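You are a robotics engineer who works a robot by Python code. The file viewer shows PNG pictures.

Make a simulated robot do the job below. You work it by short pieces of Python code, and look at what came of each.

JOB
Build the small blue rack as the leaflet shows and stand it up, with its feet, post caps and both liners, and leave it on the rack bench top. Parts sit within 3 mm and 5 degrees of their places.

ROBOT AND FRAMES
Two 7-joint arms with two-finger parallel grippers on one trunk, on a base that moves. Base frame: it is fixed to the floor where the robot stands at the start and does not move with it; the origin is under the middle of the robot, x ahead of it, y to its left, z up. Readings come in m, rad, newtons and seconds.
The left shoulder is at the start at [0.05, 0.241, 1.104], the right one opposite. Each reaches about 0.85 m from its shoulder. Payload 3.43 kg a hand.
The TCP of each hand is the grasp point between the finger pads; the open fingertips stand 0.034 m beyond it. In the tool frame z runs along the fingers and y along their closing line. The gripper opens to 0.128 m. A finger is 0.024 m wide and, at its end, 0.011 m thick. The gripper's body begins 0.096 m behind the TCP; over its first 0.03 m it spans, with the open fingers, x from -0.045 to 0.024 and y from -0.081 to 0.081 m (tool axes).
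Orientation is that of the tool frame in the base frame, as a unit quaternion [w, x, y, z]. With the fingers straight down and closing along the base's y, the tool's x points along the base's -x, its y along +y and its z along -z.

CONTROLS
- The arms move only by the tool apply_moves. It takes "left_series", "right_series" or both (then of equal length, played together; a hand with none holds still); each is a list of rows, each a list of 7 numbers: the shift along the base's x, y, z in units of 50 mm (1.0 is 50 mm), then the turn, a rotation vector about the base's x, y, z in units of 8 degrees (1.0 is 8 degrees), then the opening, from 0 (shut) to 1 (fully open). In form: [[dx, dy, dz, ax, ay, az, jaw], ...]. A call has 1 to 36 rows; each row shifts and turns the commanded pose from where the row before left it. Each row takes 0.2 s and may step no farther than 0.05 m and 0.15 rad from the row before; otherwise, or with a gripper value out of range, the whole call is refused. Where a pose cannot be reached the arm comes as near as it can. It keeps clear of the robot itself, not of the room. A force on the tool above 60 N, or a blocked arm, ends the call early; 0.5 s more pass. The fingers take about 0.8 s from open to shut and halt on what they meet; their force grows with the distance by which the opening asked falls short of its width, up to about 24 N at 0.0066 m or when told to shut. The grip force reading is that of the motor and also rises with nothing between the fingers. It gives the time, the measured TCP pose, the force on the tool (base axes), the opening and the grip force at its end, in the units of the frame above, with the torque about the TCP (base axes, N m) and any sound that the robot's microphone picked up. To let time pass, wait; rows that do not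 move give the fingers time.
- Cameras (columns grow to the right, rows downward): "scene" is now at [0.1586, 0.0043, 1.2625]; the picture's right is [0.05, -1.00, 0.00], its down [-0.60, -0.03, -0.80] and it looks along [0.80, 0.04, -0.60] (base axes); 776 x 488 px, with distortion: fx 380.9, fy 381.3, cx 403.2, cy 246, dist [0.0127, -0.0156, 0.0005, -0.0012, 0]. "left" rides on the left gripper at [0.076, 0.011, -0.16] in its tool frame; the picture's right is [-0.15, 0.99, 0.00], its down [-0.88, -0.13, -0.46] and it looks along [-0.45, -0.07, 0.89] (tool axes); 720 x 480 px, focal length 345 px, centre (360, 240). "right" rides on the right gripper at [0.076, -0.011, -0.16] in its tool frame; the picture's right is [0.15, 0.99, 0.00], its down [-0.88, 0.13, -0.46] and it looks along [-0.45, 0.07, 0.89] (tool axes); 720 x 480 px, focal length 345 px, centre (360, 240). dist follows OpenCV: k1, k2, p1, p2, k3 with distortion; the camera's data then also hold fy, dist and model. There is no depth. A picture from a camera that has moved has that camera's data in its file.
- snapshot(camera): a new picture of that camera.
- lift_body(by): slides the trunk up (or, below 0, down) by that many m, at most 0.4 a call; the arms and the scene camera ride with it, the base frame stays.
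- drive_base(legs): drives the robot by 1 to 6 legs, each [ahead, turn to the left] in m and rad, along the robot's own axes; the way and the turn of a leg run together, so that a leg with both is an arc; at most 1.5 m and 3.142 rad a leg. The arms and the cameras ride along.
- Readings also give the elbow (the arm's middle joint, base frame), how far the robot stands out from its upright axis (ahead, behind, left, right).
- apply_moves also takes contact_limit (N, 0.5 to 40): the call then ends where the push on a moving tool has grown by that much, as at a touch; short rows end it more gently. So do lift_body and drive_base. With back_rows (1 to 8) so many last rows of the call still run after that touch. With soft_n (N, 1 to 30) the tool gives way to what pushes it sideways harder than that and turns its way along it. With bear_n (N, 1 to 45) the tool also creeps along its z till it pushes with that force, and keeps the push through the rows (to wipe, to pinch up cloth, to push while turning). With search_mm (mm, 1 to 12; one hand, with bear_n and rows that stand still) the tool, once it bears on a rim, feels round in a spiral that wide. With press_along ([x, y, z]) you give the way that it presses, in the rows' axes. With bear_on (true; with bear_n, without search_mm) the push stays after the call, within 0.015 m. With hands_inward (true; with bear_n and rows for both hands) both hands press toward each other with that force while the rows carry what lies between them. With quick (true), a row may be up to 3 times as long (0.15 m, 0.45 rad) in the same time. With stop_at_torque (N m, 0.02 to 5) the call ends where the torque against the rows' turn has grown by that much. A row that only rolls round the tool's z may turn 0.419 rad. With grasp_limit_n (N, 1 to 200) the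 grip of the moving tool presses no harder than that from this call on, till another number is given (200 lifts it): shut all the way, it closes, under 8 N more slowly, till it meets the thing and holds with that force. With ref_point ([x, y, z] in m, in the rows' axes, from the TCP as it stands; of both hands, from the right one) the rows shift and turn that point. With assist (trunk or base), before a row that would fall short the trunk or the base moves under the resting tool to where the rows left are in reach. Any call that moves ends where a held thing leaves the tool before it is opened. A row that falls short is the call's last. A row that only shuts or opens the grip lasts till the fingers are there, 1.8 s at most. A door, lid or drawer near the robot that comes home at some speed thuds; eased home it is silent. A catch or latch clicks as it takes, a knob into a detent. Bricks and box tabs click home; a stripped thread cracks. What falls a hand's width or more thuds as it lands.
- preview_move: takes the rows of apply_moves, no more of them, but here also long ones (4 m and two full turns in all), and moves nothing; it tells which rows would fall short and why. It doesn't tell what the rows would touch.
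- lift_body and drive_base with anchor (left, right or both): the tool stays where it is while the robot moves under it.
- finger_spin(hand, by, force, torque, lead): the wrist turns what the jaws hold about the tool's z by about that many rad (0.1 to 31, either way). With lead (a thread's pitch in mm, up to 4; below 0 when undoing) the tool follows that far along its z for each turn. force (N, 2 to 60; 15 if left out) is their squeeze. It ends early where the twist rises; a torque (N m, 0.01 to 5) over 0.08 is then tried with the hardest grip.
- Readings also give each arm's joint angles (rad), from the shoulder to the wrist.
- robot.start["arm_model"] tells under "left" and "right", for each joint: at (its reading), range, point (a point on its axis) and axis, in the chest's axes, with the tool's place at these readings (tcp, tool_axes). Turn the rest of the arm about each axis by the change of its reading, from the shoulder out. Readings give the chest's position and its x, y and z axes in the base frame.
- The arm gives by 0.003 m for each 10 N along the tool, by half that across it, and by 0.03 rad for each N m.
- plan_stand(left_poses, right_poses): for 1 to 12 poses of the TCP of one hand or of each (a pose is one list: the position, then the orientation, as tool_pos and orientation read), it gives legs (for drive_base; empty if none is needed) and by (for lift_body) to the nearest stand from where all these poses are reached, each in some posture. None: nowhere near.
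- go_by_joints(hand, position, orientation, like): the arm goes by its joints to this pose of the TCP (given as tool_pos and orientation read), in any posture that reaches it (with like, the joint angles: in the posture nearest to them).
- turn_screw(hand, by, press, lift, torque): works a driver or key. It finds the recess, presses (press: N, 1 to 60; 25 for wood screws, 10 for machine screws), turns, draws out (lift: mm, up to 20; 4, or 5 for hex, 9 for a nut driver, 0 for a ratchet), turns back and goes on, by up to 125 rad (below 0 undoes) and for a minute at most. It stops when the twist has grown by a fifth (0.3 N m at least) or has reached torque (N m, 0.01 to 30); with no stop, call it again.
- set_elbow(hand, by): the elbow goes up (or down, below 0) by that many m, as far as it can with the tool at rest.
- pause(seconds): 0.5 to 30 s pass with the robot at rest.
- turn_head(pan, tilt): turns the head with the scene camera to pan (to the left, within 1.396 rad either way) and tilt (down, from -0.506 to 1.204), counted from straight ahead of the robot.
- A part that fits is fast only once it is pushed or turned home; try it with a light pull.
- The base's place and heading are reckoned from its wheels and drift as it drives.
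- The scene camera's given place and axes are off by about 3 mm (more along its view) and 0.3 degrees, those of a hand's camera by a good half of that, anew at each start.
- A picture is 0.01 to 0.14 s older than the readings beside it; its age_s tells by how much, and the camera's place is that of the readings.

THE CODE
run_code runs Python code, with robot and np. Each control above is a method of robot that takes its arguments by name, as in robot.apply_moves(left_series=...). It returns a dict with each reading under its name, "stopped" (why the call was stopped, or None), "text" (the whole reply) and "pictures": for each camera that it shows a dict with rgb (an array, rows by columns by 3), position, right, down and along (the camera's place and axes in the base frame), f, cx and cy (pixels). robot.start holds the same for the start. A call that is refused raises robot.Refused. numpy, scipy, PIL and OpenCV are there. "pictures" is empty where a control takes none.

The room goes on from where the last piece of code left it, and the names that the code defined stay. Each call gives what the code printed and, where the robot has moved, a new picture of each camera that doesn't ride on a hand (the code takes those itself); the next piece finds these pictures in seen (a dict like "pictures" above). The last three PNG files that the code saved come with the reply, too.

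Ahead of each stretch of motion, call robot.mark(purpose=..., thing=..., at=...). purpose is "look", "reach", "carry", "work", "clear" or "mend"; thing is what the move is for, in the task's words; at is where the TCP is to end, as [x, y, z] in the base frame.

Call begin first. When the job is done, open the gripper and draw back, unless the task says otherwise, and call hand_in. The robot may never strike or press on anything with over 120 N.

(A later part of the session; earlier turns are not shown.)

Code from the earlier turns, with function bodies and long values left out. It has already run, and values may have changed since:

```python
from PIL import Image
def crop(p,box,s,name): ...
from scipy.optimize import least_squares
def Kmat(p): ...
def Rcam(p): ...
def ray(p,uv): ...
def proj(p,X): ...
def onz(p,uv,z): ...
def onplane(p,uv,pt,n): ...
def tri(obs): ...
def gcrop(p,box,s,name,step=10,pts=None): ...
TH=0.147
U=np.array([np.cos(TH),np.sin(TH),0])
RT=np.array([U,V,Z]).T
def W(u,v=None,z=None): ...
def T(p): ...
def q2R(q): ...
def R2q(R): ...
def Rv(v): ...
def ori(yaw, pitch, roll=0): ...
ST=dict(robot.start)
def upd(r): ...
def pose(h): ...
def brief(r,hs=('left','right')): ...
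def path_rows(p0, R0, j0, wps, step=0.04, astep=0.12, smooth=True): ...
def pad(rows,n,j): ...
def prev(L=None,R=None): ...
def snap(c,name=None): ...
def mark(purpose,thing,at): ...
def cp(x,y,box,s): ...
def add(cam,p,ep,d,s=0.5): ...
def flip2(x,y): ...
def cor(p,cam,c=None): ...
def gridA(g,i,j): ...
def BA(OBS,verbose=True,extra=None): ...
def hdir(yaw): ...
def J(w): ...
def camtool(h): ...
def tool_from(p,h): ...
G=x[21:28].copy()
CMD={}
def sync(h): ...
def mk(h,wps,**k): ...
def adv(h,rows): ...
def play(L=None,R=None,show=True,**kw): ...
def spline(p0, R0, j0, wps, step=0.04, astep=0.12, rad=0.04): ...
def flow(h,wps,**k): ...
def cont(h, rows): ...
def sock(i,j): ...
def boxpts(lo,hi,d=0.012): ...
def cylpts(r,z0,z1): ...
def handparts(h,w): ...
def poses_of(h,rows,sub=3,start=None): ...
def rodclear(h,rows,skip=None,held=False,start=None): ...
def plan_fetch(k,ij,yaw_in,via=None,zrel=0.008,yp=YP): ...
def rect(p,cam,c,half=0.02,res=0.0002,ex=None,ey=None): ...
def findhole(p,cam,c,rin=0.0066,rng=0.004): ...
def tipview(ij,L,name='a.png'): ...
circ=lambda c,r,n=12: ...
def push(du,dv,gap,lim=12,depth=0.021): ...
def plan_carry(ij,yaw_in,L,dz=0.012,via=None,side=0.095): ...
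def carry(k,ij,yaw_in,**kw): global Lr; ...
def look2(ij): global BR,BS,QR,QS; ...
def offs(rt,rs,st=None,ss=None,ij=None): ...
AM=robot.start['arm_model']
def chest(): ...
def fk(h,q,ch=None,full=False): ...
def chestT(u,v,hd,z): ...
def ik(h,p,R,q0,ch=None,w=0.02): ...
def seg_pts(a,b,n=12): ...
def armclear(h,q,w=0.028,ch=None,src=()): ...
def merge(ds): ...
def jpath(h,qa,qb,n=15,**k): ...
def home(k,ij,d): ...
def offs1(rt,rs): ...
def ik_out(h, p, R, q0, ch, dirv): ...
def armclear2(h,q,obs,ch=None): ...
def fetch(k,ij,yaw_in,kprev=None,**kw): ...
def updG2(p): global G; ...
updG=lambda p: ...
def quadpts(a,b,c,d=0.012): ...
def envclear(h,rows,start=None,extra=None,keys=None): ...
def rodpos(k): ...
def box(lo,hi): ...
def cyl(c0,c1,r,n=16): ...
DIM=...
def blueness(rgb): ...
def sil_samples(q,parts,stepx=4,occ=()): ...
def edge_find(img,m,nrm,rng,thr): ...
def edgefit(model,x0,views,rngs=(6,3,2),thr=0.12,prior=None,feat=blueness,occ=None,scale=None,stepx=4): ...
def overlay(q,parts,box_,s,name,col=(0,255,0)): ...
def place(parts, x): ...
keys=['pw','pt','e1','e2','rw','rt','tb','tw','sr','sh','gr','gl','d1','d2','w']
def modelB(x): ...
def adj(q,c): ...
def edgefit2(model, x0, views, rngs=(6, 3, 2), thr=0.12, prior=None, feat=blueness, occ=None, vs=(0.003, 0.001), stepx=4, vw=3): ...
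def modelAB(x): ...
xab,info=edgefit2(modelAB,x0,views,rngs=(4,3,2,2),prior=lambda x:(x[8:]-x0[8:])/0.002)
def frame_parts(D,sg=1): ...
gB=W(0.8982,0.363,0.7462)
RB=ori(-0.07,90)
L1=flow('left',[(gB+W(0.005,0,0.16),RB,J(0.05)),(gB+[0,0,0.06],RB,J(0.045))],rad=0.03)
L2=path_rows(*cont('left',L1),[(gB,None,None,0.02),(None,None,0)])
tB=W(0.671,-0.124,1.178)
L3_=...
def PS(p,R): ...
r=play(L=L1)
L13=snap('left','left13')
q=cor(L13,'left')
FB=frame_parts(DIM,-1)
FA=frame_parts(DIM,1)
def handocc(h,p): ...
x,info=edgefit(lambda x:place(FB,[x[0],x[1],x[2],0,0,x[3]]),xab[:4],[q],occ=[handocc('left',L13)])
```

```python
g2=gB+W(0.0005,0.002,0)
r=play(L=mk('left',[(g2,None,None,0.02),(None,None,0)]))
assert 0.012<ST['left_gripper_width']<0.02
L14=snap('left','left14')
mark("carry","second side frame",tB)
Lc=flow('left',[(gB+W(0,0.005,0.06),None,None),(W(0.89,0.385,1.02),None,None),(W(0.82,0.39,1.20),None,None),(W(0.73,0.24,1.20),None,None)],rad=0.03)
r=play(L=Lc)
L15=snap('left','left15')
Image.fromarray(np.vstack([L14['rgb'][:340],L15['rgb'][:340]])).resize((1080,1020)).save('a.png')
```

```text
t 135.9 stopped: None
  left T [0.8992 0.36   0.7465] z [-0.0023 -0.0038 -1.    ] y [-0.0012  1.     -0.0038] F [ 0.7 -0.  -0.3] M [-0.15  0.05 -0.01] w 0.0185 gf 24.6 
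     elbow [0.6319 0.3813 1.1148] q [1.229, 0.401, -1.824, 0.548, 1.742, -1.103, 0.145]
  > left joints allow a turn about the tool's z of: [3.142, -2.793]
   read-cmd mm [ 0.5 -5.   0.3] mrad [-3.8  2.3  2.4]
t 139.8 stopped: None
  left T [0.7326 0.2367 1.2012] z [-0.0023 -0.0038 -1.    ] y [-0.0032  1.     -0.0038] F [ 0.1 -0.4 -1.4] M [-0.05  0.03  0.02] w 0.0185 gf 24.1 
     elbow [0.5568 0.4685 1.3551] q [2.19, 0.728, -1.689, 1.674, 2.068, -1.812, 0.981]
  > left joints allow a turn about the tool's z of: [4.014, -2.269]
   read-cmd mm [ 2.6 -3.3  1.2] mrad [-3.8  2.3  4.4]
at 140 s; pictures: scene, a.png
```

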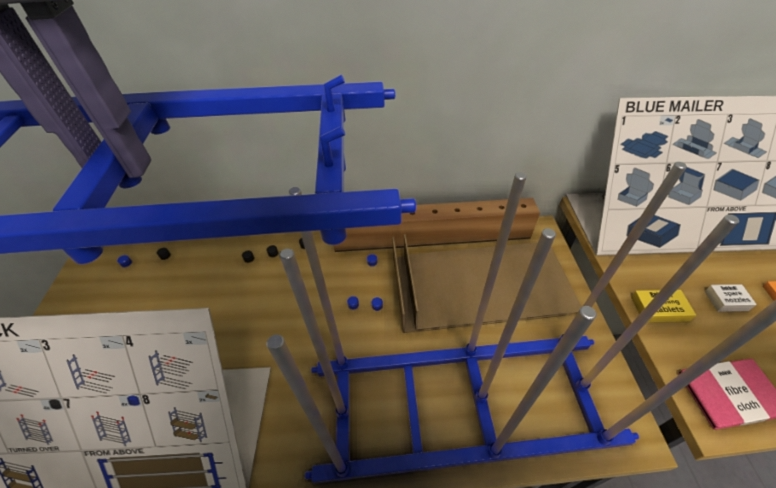

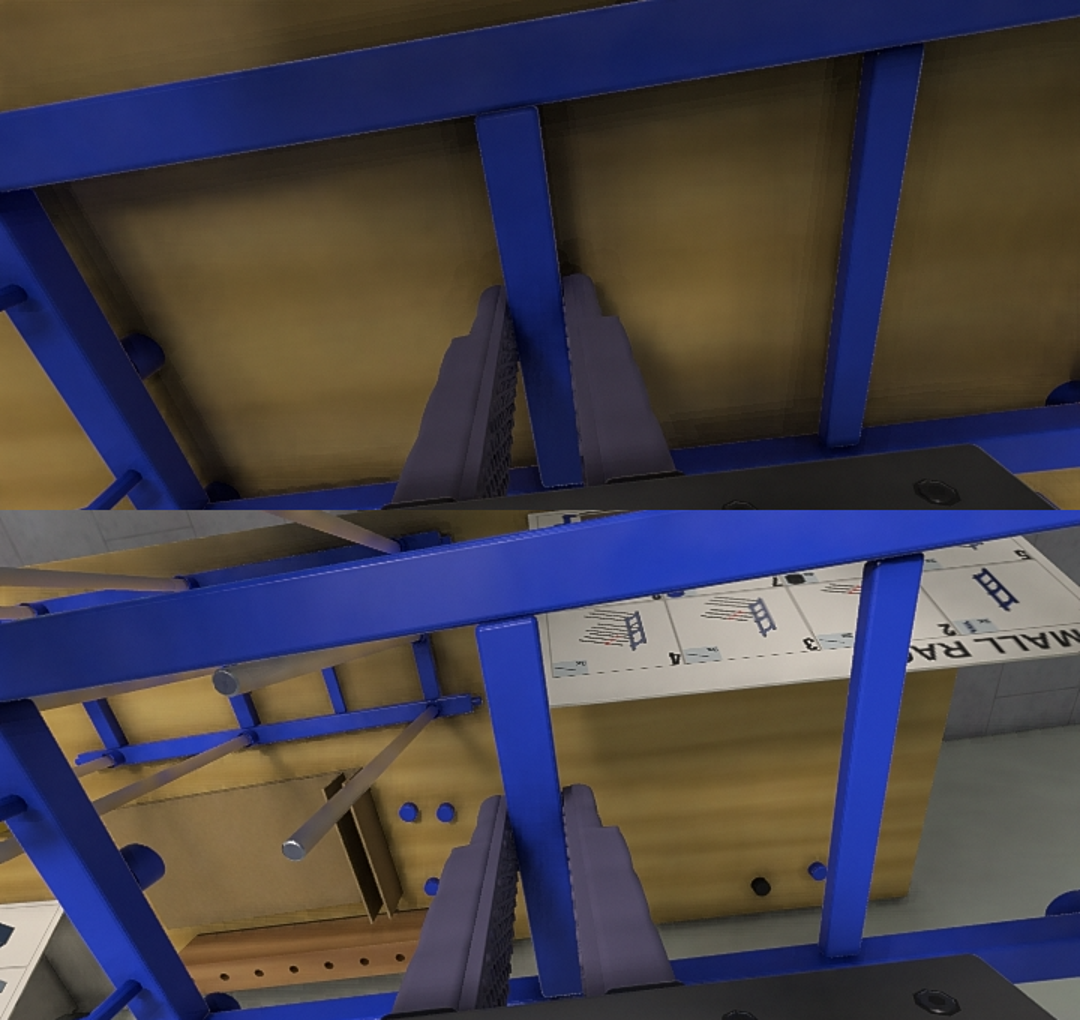

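```python
S15=snap('scene','scene15')
r=upd(robot.drive_base(legs=[[0,-0.524],[-0.075,0]])); brief(r); sync('left'); sync('right')
bx=ST['robot x, y, heading']; print(T([bx[0],bx[1],0]),np.degrees(bx[2]-TH),ST['stands out'])
r=upd(robot.turn_head(pan=0.2,tilt=0.85))
S16=snap('scene','scene16'); L16=snap('left','left16'); R16=snap('right','right16')
crop(np.ascontiguousarray(R16['rgb'][::-1,::-1]),(0,100,720,480),1.6,'b.png'); crop(L16,(0,0,720,340),1.6,'a.png')
```

```text
t 142.6 stopped: None
  left T [0.7124 0.0377 1.2004] z [-0.0031  0.0032 -1.    ] y [0.4926 0.8702 0.0012] F [-0.9 -0.4 -1.8] M [-0.06 -0.   -0.03] w 0.0185 gf 24.1 
     elbow [0.6706 0.3253 1.3547] q [2.189, 0.724, -1.689, 1.674, 2.068, -1.817, 0.981]
  right T [ 0.2453 -0.4526  1.1407] z [ 0.8778  0.4149 -0.2394] y [-0.4265  0.9045  0.0036] F [ 0.3 -0.3 -0.8] M [-0.01  0.01 -0.01] w 0.0596 gf 0.0 
     elbow [-0.1149 -0.2923  1.2059] q [1.623, 2.269, -1.639, 1.813, 2.861, -1.412, -1.548]
[0.2417 0.0703 0.    ] -29.450030669724313 [0.473, 0.28, 0.497, 0.695]
at 144 s; pictures: scene, b.png, a.png
```

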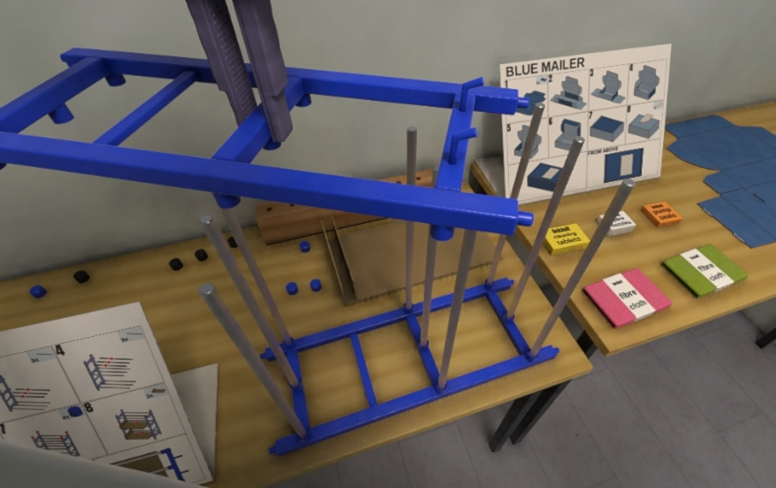

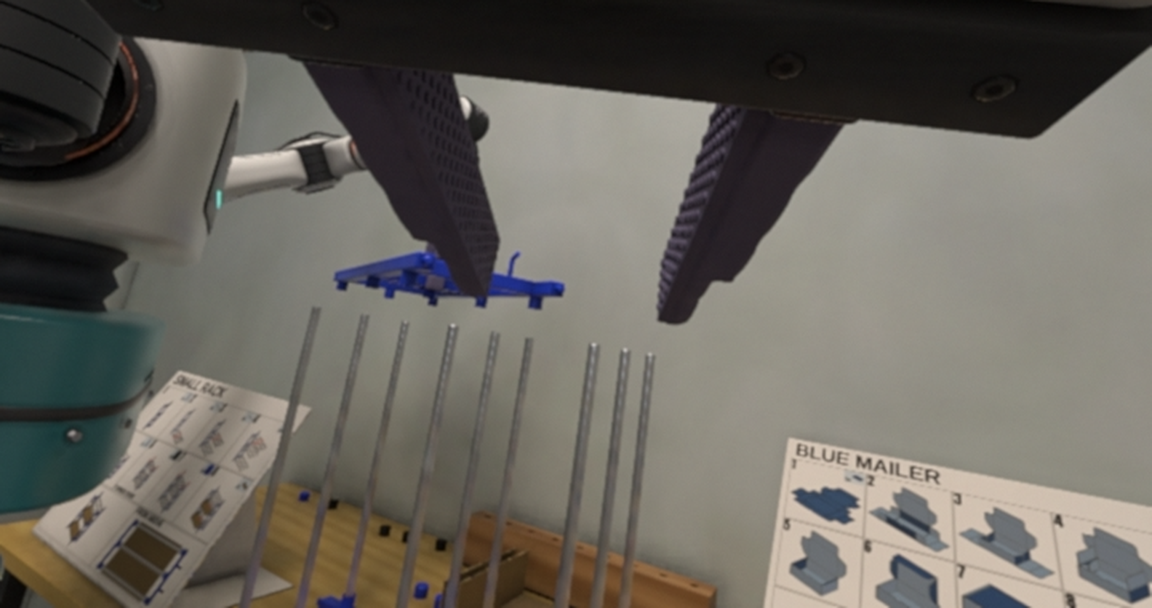

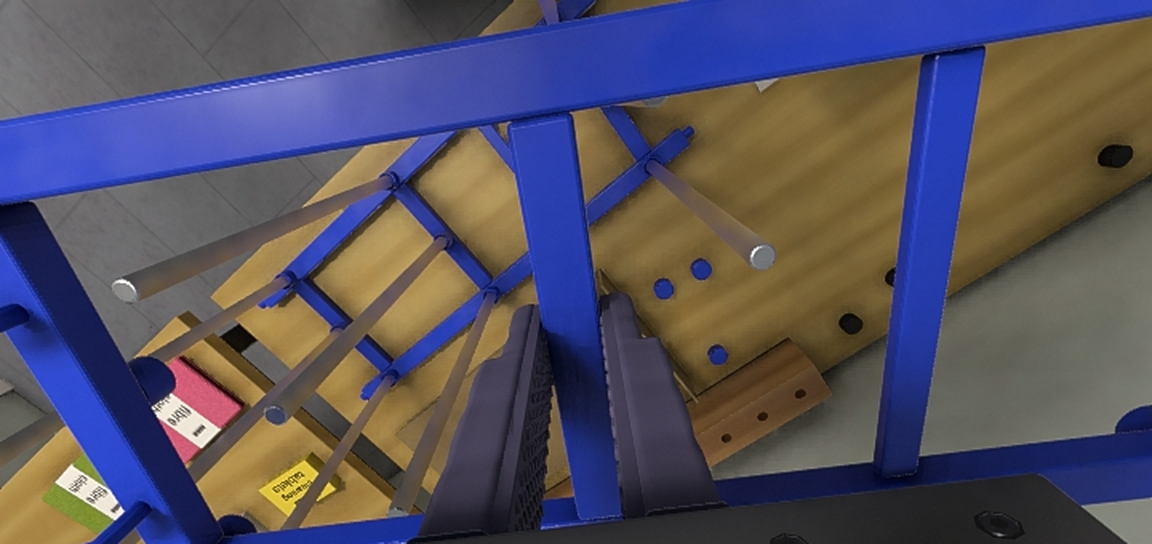

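```python
cS,cL,cR=cor(S16,'scene'),cor(L16,'left'),cor(R16,'right')
# frame A pose now
xA,info=edgefit(lambda x:place(FA,[x[0],x[1],x[2],0,0,x[3]]),[G[0],G[1],0.7112,G[3]],[cS],rngs=(8,4,2),prior=lambda x:np.array([(x[2]-0.7112)/0.0002])); print('A',xA,info['med'],G)
tp,Rt=pose('left')
x0=np.r_[T(tp)+[0,0.002,-0.0195],0,0,np.radians(-29.5)]
xBh,info=edgefit2(lambda x:place(FB,x),x0,[cS,cL],rngs=(10,5,3,2),occ=[handocc('left',L16),handocc('left',L16)]); print('B',xBh,info['n'],info['med'],info['vc'])
overlay(info['views'][0],place(FB,xBh)+place(FA,[xA[0],xA[1],xA[2],0,0,xA[3]]),(0,20,660,470),2,'a.png')
G2=G.copy(); G2[[0,1,3]]=xA[[0,1,3]]; G2[2]=1.118; G2[4:]=[0.23,0.175,0.082]
tops=[gridA(G2,i,j) for i in range(3) for j in range(3)]
gcrop(R16,(300,140,540,200),6,'b.png',pts=proj(cR,tops))
gcrop(S16,(190,90,650,310),3,'c.png',pts=proj(cS,tops))
print(proj(cL,tops))
```

```text
A [ 0.6715 -0.1207  0.7112  0.0121] [0.4] [ 0.6688 -0.1235  0.7346  0.0044  0.2294  0.1751  0.0819]
B [ 0.7126  0.0366  1.1809  0.002   0.0027 -0.5159] [591, 499] [0.31, 0.27] [[ 0.0014 -0.     -0.0018 -0.0002  0.0006 -0.0005]
 [ 0.0018  0.0005  0.0002  0.0001  0.0007  0.0003]]
[[320.9642 -81.6563]
 [409.5677  55.3826]
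 [476.708  159.2253]
 [ 81.2278 180.7559]
 [174.3113 257.9486]
 [249.6352 320.4136]
 [-30.9137 303.5044]
 [ 58.0959 358.0152]
 [132.4856 403.5724]]
at 144 s; pictures: a.png, b.png, c.png
```

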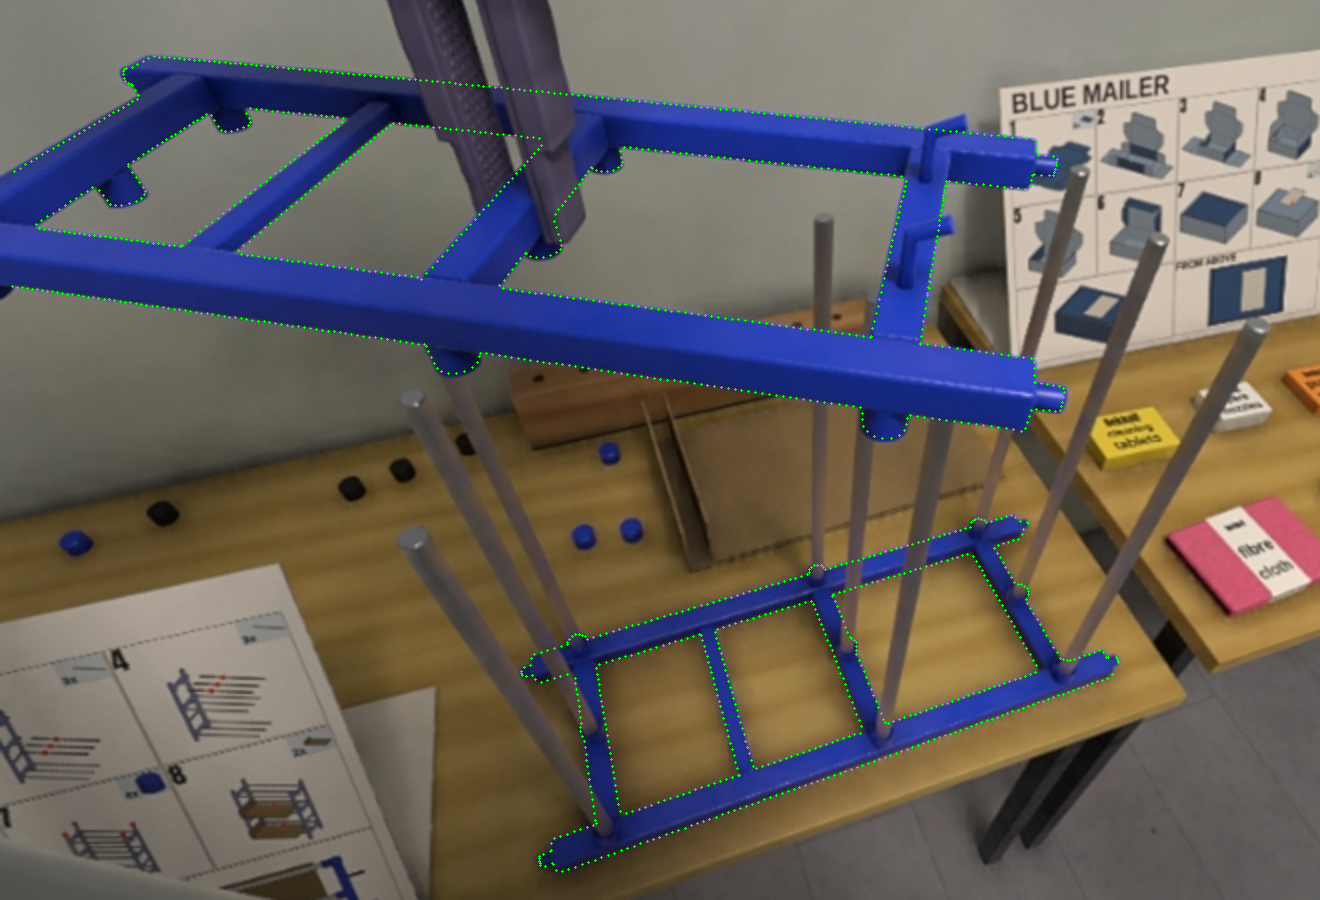

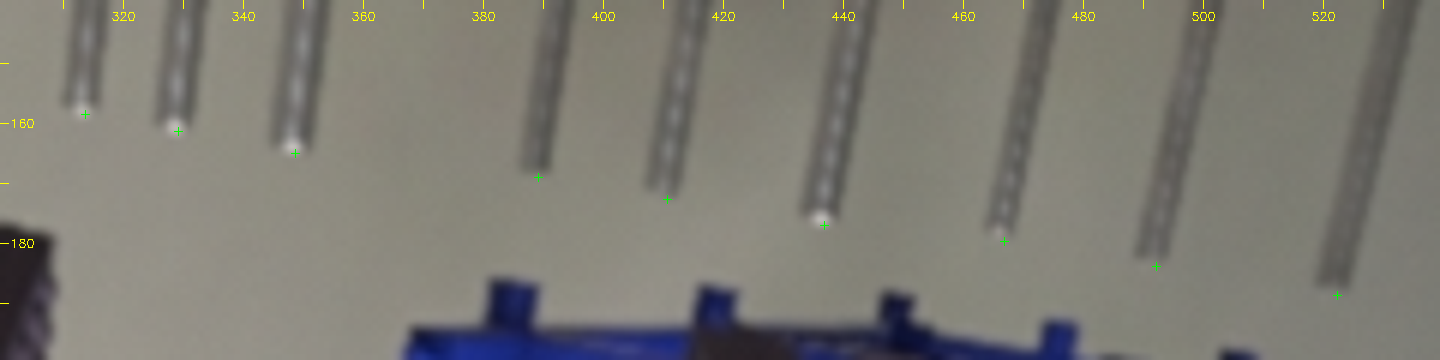

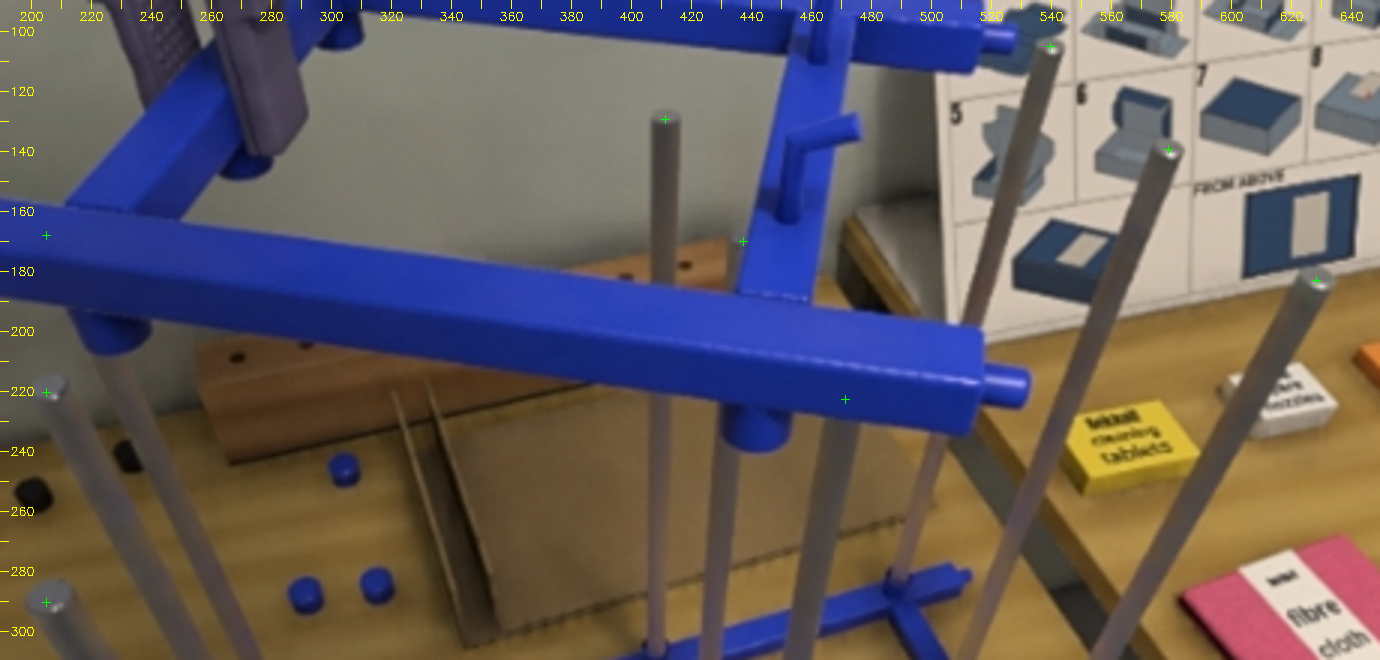

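```python
ob=[(cS,ij,cp(*uv,(190,90),3)) for ij,uv in{(0,0):(48,596),(0,1):(49,386),(1,2):(666,117),(2,2):(1049,48),(2,1):(1167,151),(2,0):(1316,280)}.items()]
ob+=[(cR,ij,cp(*uv,(300,140),6)) for ij,uv in{(2,2):(82,110),(2,1):(175,127),(2,0):(292,149),(1,2):(535,173),(1,1):(662,192),(1,0):(821,220),(0,2):(998,234),(0,1):(1152,258),(0,0):(1333,289)}.items()]
ob+=[(cL,ij,cp(*uv,(0,0),1.6)) for ij,uv in{(0,2):(762,257),(1,0):(124,290),(1,1):(274,414)}.items()]
def f(y):
    g=G2.copy(); g[:4]=y; return np.ravel([proj(q,gridA(g,*ij))-uv for q,ij,uv in ob])
s=least_squares(f,G2[:4],x_scale=0.001); print(s.x,s.fun.reshape(-1,2).round(1).tolist()); G2[:4]=s.x
# frame in hand
tp,Rt=CMD['left']; RBw=RT@Rv(xBh[3:6]); tBw=W(xBh[:3])
Rin=Rt.T@RBw; tin=Rt.T@(tBw-tp); print(tin)
def tool_for_B(gap):
    Rw=RT@Rv([0,0,G2[3]]); tw=W(G2[0],G2[1],G2[2]+DIM['pt']/2+DIM['sh']+gap)
    Rt=Rw@Rin.T; return tw-Rt@tin,Rt
pB,RBt=tool_for_B(0.012); print(T(pB))
Lp=flow('left',[(pB+[0,0,0.018],RBt,None),(pB,None,None)],step=0.025,astep=0.07,rad=0.015)
pr=W(0.46,-0.30,1.135); Rr=ori(22,12)
Rp_=flow('right',[(pr,Rr,J(0.07))],step=0.025)
prev(L=Lp+path_rows(*cont('left',Lp),[(pB-[0,0,0.035],None,None)]),R=Rp_)
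```

```text
[ 0.6711 -0.1218  1.1183  0.0096] [[0.3, 1.5], [0.2, 1.5], [0.6, 0.6], [1.8, -0.6], [1.6, -0.5], [1.5, 0.1], [0.0, 0.7], [0.1, 0.8], [0.2, 0.9], [0.2, 0.7], [0.4, 1.2], [0.2, 1.0], [0.6, 1.3], [0.3, 1.4], [0.4, 1.2], [-0.4, 0.4], [2.8, 0.3], [2.1, 0.2]]
[-0.0008 -0.0008  0.0195]
[ 0.6703 -0.121   1.1736]
11 rows: every row is in reach
at 144 s; pictures: scene
```

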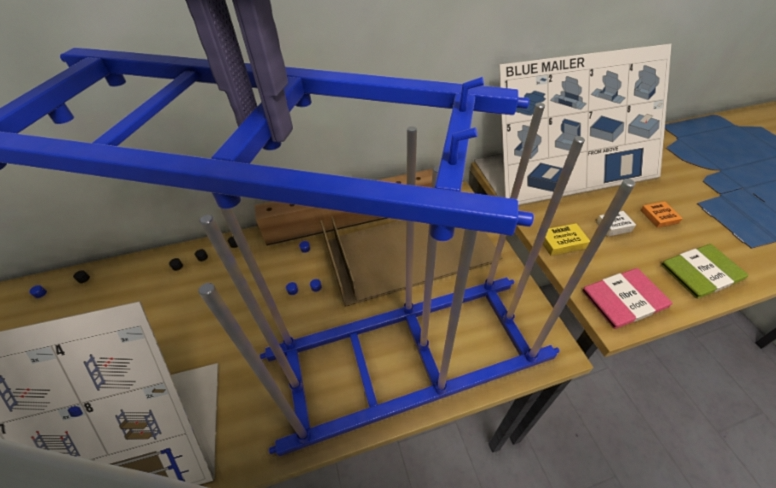

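```python
mark("carry","second side frame",pB)
r=play(L=Lp,R=Rp_)
S17=snap('scene','scene17'); L17=snap('left','left17'); R17=snap('right','right17')
crop(np.ascontiguousarray(R17['rgb'][::-1,::-1]),(60,240,560,420),2.8,'b.png'); crop(L17,(0,0,720,340),1.8,'a.png')
```

```text
t 147.0 stopped: None
  left T [ 0.6693 -0.1204  1.1733] z [-0.0019  0.0021 -1.    ] y [-0.0091  1.      0.0021] F [-0.7 -0.4 -1.7] M [-0.07 -0.03  0.01] w 0.0185 gf 23.9 
     elbow [0.6609 0.1782 1.3726] q [2.133, 0.243, -1.759, 1.351, 2.11, -1.653, 1.602]
  right T [ 0.4598 -0.2987  1.1371] z [ 0.9068  0.3661 -0.2092] y [-0.3749  0.9271 -0.0029] F [-0.7  0.2  0.6] M [ 0.04 -0.03 -0.01] w 0.0699 gf 0.0 
     elbow [-0.0539 -0.38    1.1874] q [1.799, 1.934, -1.888, 2.477, 2.447, -0.4, -1.045]
  > left joints allow a turn about the tool's z of: [4.712, -1.745]
  > right joints allow a turn about the tool's z of: [4.363, -2.443]
   read-cmd mm [-1.   0.5 -0.3] mrad [ 2.1  0.6 -1.2]
   read-cmd mm [-0.2  1.3  2.1] mrad [-3.2  0.2  0.3]
at 147 s; pictures: scene, b.png, a.png
```

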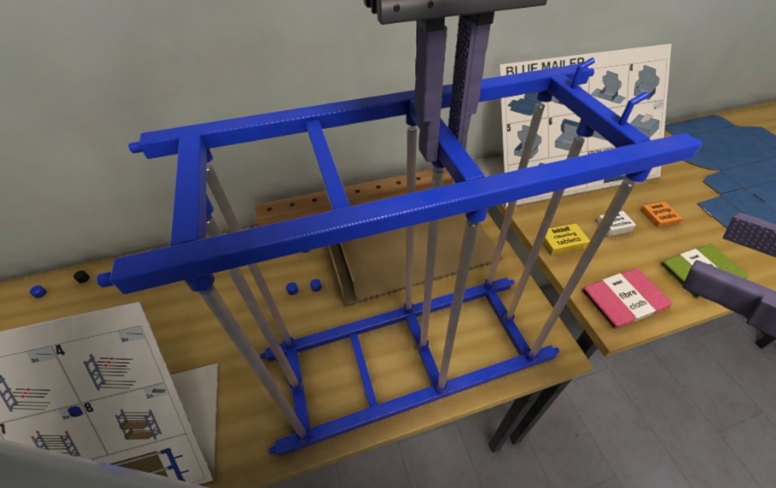

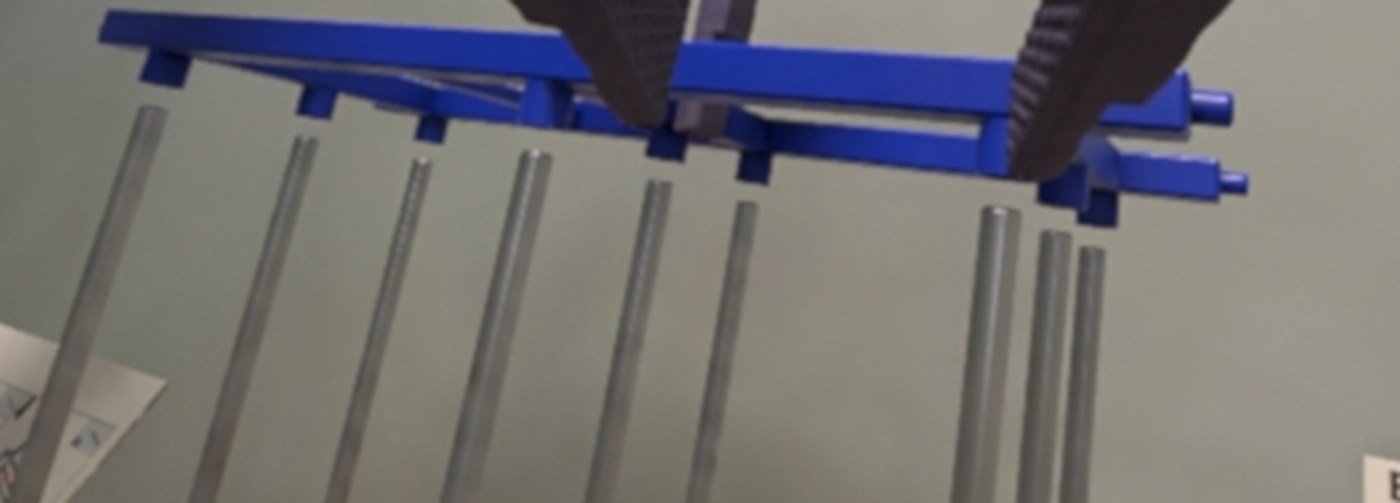

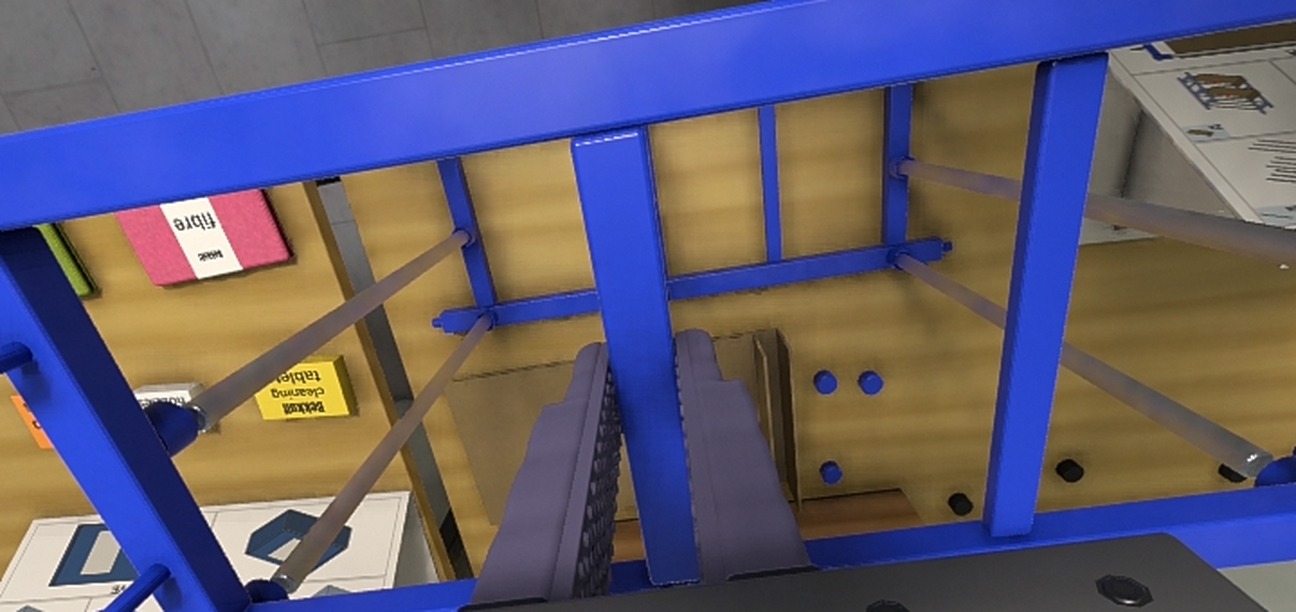

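```python
cS,cL,cR=cor(S17,'scene'),cor(L17,'left'),cor(R17,'right')
x0=np.r_[G2[0],G2[1],G2[2]+0.0358,0,0,G2[3]]
oc=handocc('left',L17)+handocc('right',R17)
xB2,info=edgefit2(lambda x:place(FB,x),x0,[cS,cL,cR],rngs=(5,3,2),occ=[oc,handocc('left',L17),handocc('right',R17)]); print('B',xB2,info['n'],info['med'],info['vc'])
vS,vL,vR=info['views']
def Bpt(i,j,dz,x=None):
    x=xB2 if x is None else x
    return W(x[:3]+Rv(x[3:6])@np.array([(j-1)*0.082,[0.23,0,-0.175][i],-0.0238-dz]))
pts=[Bpt(i,j,dz) for i in range(3) for j in range(3) for dz in(0,0.012)]
gcrop(R17,(250,130,630,220),3.8,'b.png',pts=proj(vR,pts))
gcrop(S17,(180,80,660,320),3,'a.png',pts=proj(vS,pts))
gcrop(L17,(60,200,200,345),5,'t1.png',pts=proj(vL,pts));gcrop(L17,(640,130,720,275),5,'t2.png',pts=proj(vL,pts))
Image.fromarray(np.hstack([np.array(Image.open('t1.png')),np.array(Image.open('t2.png'))])).save('c.png')
import os; os.remove('t1.png'); os.remove('t2.png')
```

```text
B [ 0.6706 -0.1232  1.1539  0.0056 -0.002   0.0088] [637, 253, 229] [0.27, 0.22, 0.34] [[ 0.0028  0.0002  0.0015 -0.0001  0.0007  0.    ]
 [ 0.0004  0.0002 -0.0003  0.0008  0.0006  0.0007]
 [-0.0012 -0.0017  0.004  -0.0007  0.0009 -0.0006]]
at 147 s; pictures: b.png, a.png, c.png
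```

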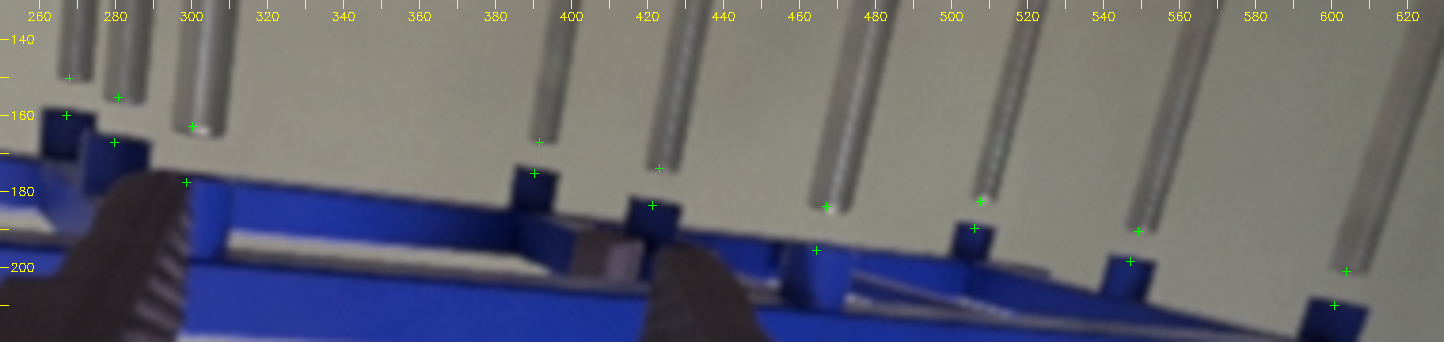

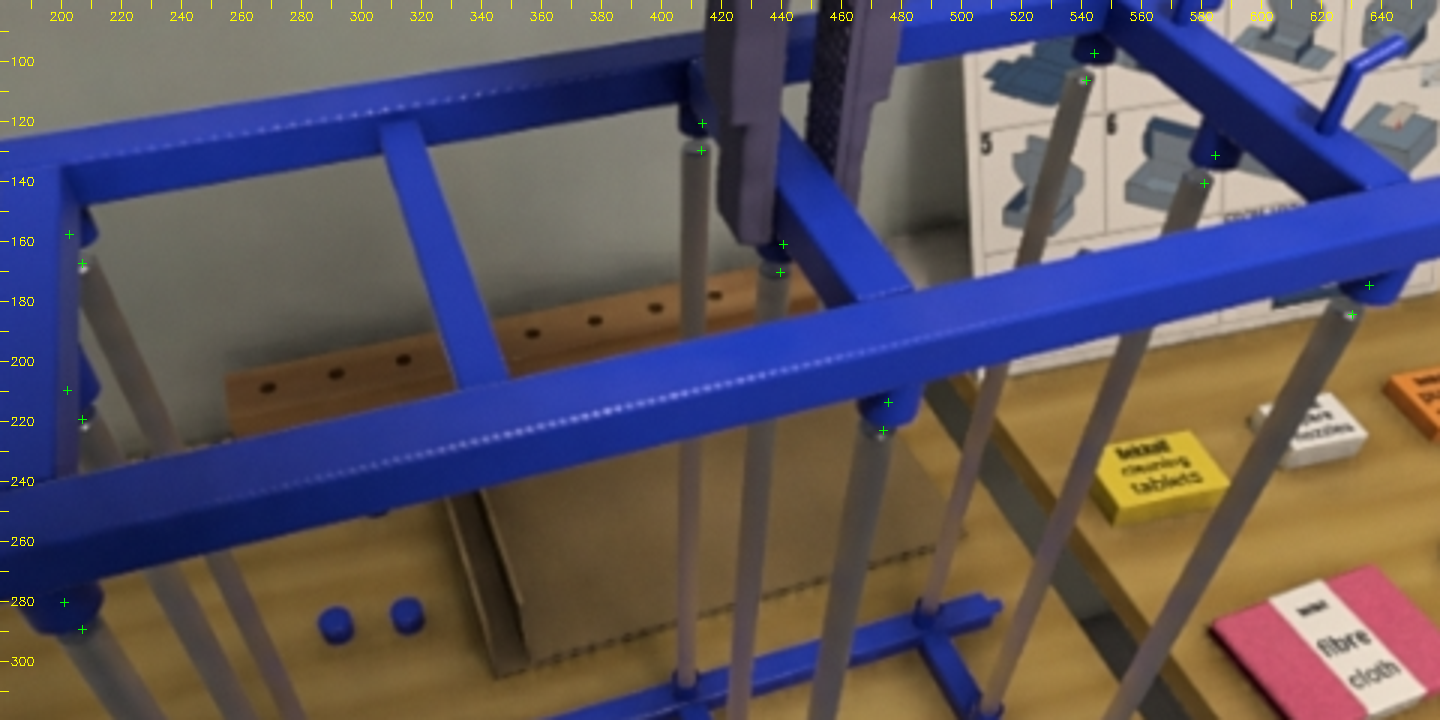

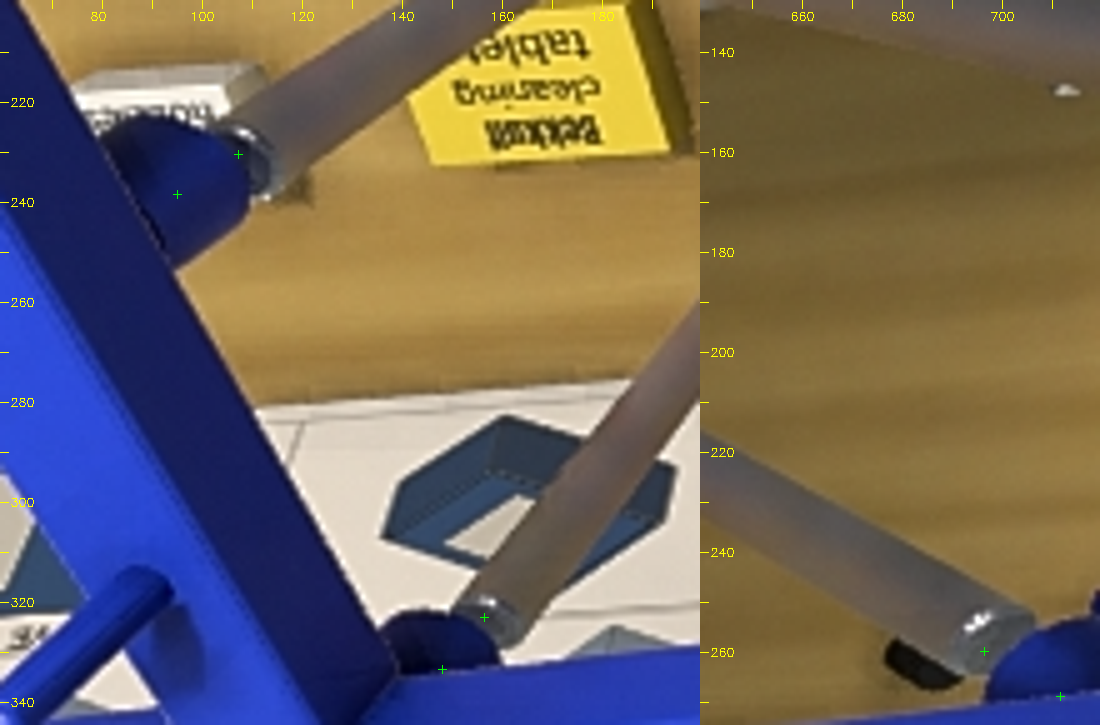

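```python
p0,R0=CMD['left']; R1=Rv(W(-0.004,0.001,0.003))@R0; p1=p0+W(0.0002,0.0014,0)
mark("work","second side frame",p1-[0,0,0.026])
r=play(L=mk('left',[(p1-[0,0,0.006],R1,None,0.003),(p1-[0,0,0.034],None,None,0.003)]),contact_limit=14)
print('sunk from start',(p0[2]-pose('left')[0][2]))
R18=snap('right','right18')
crop(np.ascontiguousarray(R18['rgb'][::-1,::-1]),(60,240,560,420),2.8,'b.png')
```

```text
t 150.2 stopped: stopped in row 13 (left hand): the force on the tool changed by as much as was asked; the commanded pose now lies on the row's line, as far along as the tool got
  left T [ 0.6709 -0.1202  1.1483] z [-0.0001 -0.002  -1.    ] y [-0.0111  0.9999 -0.002 ] F [1.  2.  1.1] M [-0.05  0.13 -0.03] w 0.0185 gf 24.0 
     elbow [0.667  0.1805 1.3649] q [2.091, 0.265, -1.766, 1.405, 2.072, -1.607, 1.627]
  > left joints allow a turn about the tool's z of: [4.712, -1.745]
  > heard: snap
  > stopped in row 13 (left hand): the force on the tool changed by as much as was asked; the commanded pose now lies on the row's line, as far along as the tool got
   read-cmd mm [0. 0. 0.] mrad [0. 0. 0.]
sunk from start 0.025281381459167473
at 150 s; pictures: scene, b.png
```

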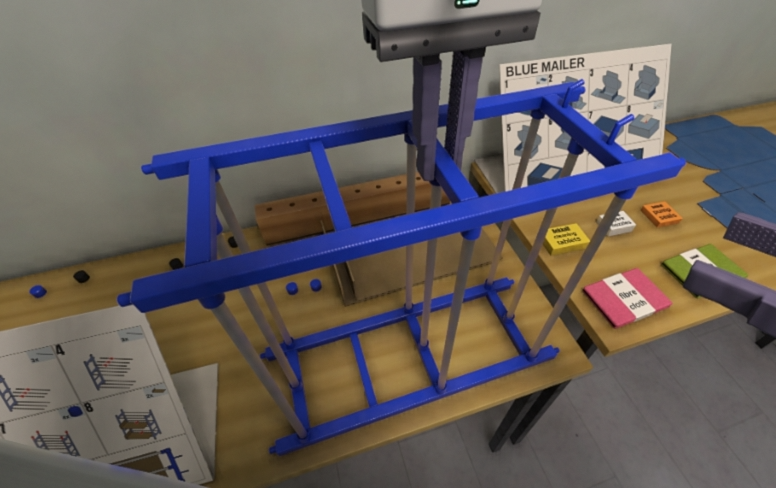

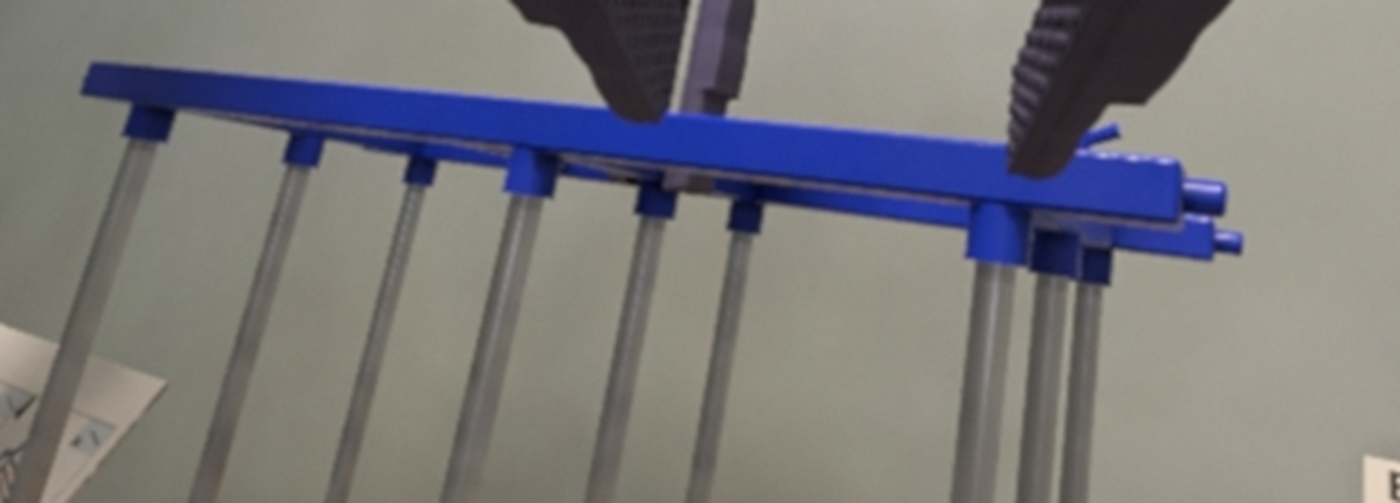

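```python
S18=snap('scene','scene18'); L18=snap('left','left18')
cS,cL,cR=cor(S18,'scene'),cor(L18,'left'),cor(R18,'right')
def rack_parts(Wd): return [p_-[0,0,Wd/2] for p_ in FA]+[p_+[0,0,Wd/2] for p_ in FB]
def mAB(x): return place(FA,[x[6],x[7],0.7112,0,0,x[8]])+place(FB,x[:6])
x0=np.r_[0.671,-0.1218,1.1286,0,0,0.01,0.6712,-0.1215,0.011]
xx,info=edgefit2(mAB,x0,[cS,cL,cR],rngs=(4,3,2),occ=[handocc('left',L18)+handocc('right',R18),handocc('left',L18),handocc('right',R18)]); print(xx,info['n'],info['med'])
p0=CMD['left'][0]
mark("work","second side frame",p0+[0,0,0.003])
r=play(L=mk('left',[(p0+[0,0,0.005],None,None,0.00125)]),contact_limit=5)
```

```text
[ 0.6716 -0.1213  1.1282  0.002   0.0011  0.0122  0.6712 -0.1208  0.0115] [1019, 771, 240] [0.33, 0.27, 0.29]
t 151.5 stopped: stopped in row 4 (left hand): the force on the tool changed by as much as was asked; the commanded pose now lies on the row's line, as far along as the tool got
  left T [ 0.6711 -0.1203  1.1484] z [-0.0001 -0.002  -1.    ] y [-0.0111  0.9999 -0.002 ] F [-0.4  0.5 -4. ] M [-0.05 -0.02  0.  ] w 0.0185 gf 24.5 
     elbow [0.667  0.1805 1.3649] q [2.091, 0.265, -1.765, 1.405, 2.072, -1.609, 1.625]
  > left joints allow a turn about the tool's z of: [4.712, -1.745]
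  > stopped in row 4 (left hand): the force on the tool changed by as much as was asked; the commanded pose now lies on the row's line, as far along as the tool got
   read-cmd mm [0. 0. 0.] mrad [0. 0. 0.]
at 151 s; pictures: scene
```

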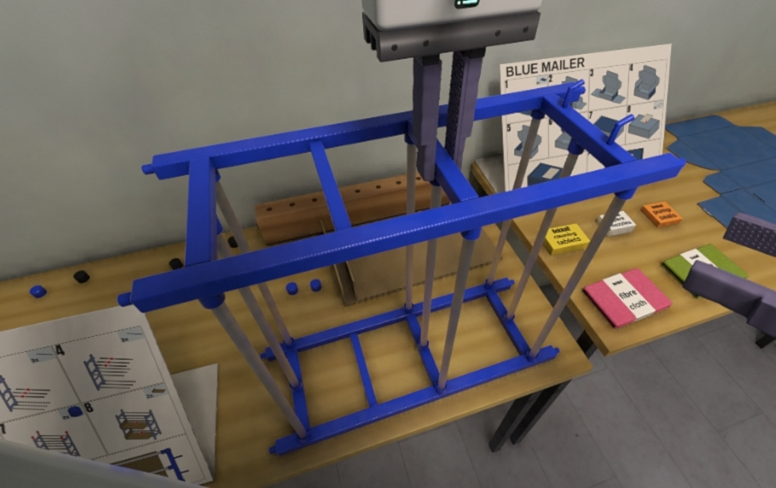

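```python
WD=0.417; RK=rack_parts(WD)
rodparts=[cyl([(j-1)*0.082,b,-WD/2],[(j-1)*0.082,b,WD/2],0.006,10) for b in(0.23,0,-0.175) for j in range(3)]
XR=np.r_[0.6714,-0.121,0.9197,0,0,0.012]
cR_=W(XR[:3]); yawR=np.degrees(XR[5])
def tp_(off,yaw,z=None): return cR_+off*hdir(yawR)
for roll in(0,180,-180):
    gR=cR_-0.018*hdir(yawR); Rg=ori(yawR,0,roll)
    wp=[(W(0.50,-0.22,1.0),ori(25,5,roll*0.6),None),(W(0.545,-0.135,0.92),ori(20,0,roll),None),(W(0.60,-0.121,0.92),ori(10,0,roll),None),(gR,Rg,None),(gR+W(0,-0.02,0.125),None,None),(None,Rv(U*np.pi/2)@Rg,None),(gR+W(0,0.01,0.017),None,None),(gR+W(0,-0.02,0.17),None,None),(None,Rg,None),(None,Rv(-U*np.pi/2)@Rg,None),(gR+W(0,-0.02,0.07),None,None)]
    rows=path_rows(*CMD['right'],0.5,wp,step=0.07,astep=0.4)
    print(roll,len(rows),robot.preview_move(right_series=rows)['text'])
```

```text
0 28 right hand would fall short: row 2, 3, 4, 5, 6, 7, 8, 9, 10, 11, 12, 13, 14, 15, 16, 17, 18, 19, 20, 21, 22, 23, 24, 25, 26, 27, 28 (row 2: joint 3, 5 at its end (1 is at the shoulder); short by 0.026 m and 0.017 rad; another posture of the arm reaches the last pose; with assist the robot looks for a place from which the rows are in reach)
180 32 right hand would fall short: row 3, 4, 5, 6, 7, 8, 9, 10, 11, 12, 13, 14, 15, 16, 17, 18, 19, 20, 21, 22, 23, 24, 25, 26, 27, 28 (row 3: joint 3, 5 at its end (1 is at the shoulder); short by 0.013 m and 0.122 rad; another posture of the arm reaches the last pose; with assist the robot looks for a place from which the rows are in reach)
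-180 32 right hand would fall short: row 3, 4, 5, 6, 7, 8, 9, 10, 11, 12, 13, 14, 15, 16, 17, 24, 25, 26, 27, 28, 29, 30, 31, 32 (row 3: joint 3, 4, 5 at its end (1 is at the shoulder); short by 0.018 m and 0.192 rad; another posture of the arm reaches the last pose; with assist the robot looks for a place from which the rows are in reach)
at 151 s; pictures: scene
```

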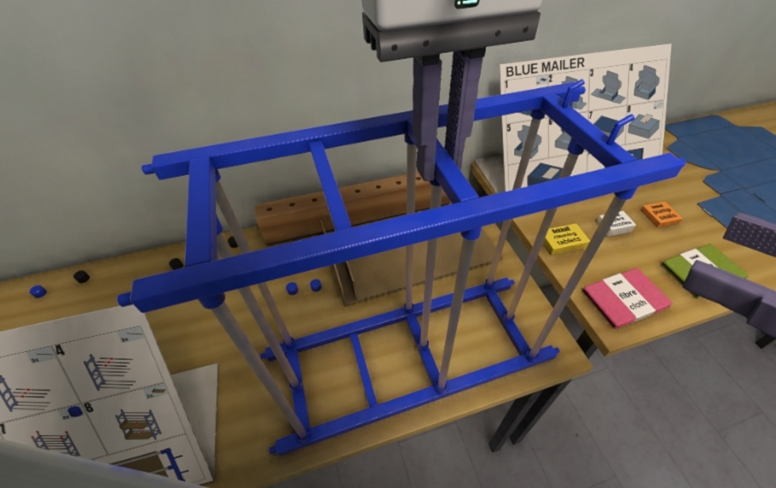

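```python
def swivel_dir(h,p,R,ang,ch=None):
    cp_,cRr=chest() if ch is None else ch
    S=cRr@np.array(AM[h]['point'][1])+cp_; Wr=p-0.236*R[:,2]; a=(Wr-S)/np.linalg.norm(Wr-S)
    out=cRr[:,1]*(1 if h=='left' else -1); e1=out-a*(out@a); e1/=np.linalg.norm(e1); e2=np.cross(a,e1); e2*=np.sign(e2[2]+1e-9)
    return np.cos(np.radians(ang))*e1+np.sin(np.radians(ang))*e2
def flipw(q):
    o=[]
    for a in(np.pi,-np.pi):
        for b in(np.pi,-np.pi):
            z=np.array(q,float); z[4]+=a; z[5]*=-1; z[6]+=b
            if abs(z[4])<2.87 and abs(z[6])<3.01: o.append(z)
    return o
def ik_all(h,p,R,ang,ch=None,q0=None):
    d=swivel_dir(h,p,R,ang,ch); sols=[]
    base=[1.0,1.0,-1.4,1.8] if q0 is None else list(q0[:4])
    for wr in([1.5,-0.7,-1.5],[1.5,-0.7,1.5],[-1.5,0.7,-1.5],[-1.5,0.7,1.5],[1.5,0.7,0],[-1.5,-0.7,0]):
        q,e1,e2=ik_out(h,p,R,base+wr,ch,d)
        if e1<0.001 and e2<0.005:
            pts=fk(h,q,ch,full=True)[2]; e=pts[3]-(pts[1]+pts[5])/2
            if e@d/np.linalg.norm(e)>0.97 and not any(np.abs(q-s).max()<0.2 for s in sols): sols.append(q)
    return sols
Rg=ori(yawR,0,0); gR=cR_-0.018*hdir(yawR)
for nm,p_ in(('grip',gR),('lifted',gR+W(0,-0.02,0.17))):
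    for ang in(-40,0,40):
        print(nm,ang,[ (s.round(2).tolist(),T(fk('right',s,full=True)[2][3]).round(2).tolist()) for s in ik_all('right',p_,Rg,ang)])
```

```text
grip -40 [([0.02, 0.33, -0.9, 1.9, 1.96, 0.42, -1.76], [0.14, -0.24, 0.92]), ([0.02, 0.33, -0.9, 1.9, -1.19, -0.42, 1.38], [0.14, -0.25, 0.92])]
grip 0 [([0.59, 0.51, -1.57, 1.9, 2.06, 0.95, -1.38], [0.24, -0.36, 0.98]), ([0.59, 0.51, -1.57, 1.9, -1.08, -0.95, 1.76], [0.24, -0.36, 0.98])]
grip 40 [([1.16, 0.33, -2.24, 1.9, 2.32, 1.42, -1.03], [0.36, -0.37, 1.08]), ([1.16, 0.33, -2.24, 1.9, -0.82, -1.42, 2.12], [0.36, -0.37, 1.09])]
lifted -40 [([0.35, 0.4, -0.92, 2.32, 2.74, 0.87, -2.33], [0.21, -0.31, 0.94]), ([0.35, 0.4, -0.92, 2.32, -0.4, -0.87, 0.81], [0.21, -0.31, 0.94])]
lifted 0 [([1.03, 0.61, -1.57, 2.32, 2.63, 1.17, -1.65], [0.29, -0.41, 1.08]), ([1.03, 0.61, -1.57, 2.32, -0.51, -1.17, 1.49], [0.29, -0.41, 1.08])]
lifted 40 [([1.71, 0.4, -2.22, 2.32, 2.74, 1.46, -1.05], [0.37, -0.4, 1.24]), ([1.71, 0.4, -2.22, 2.32, -0.4, -1.46, 2.09], [0.37, -0.4, 1.24])]
at 151 s; pictures: none, as the robot has not moved
```

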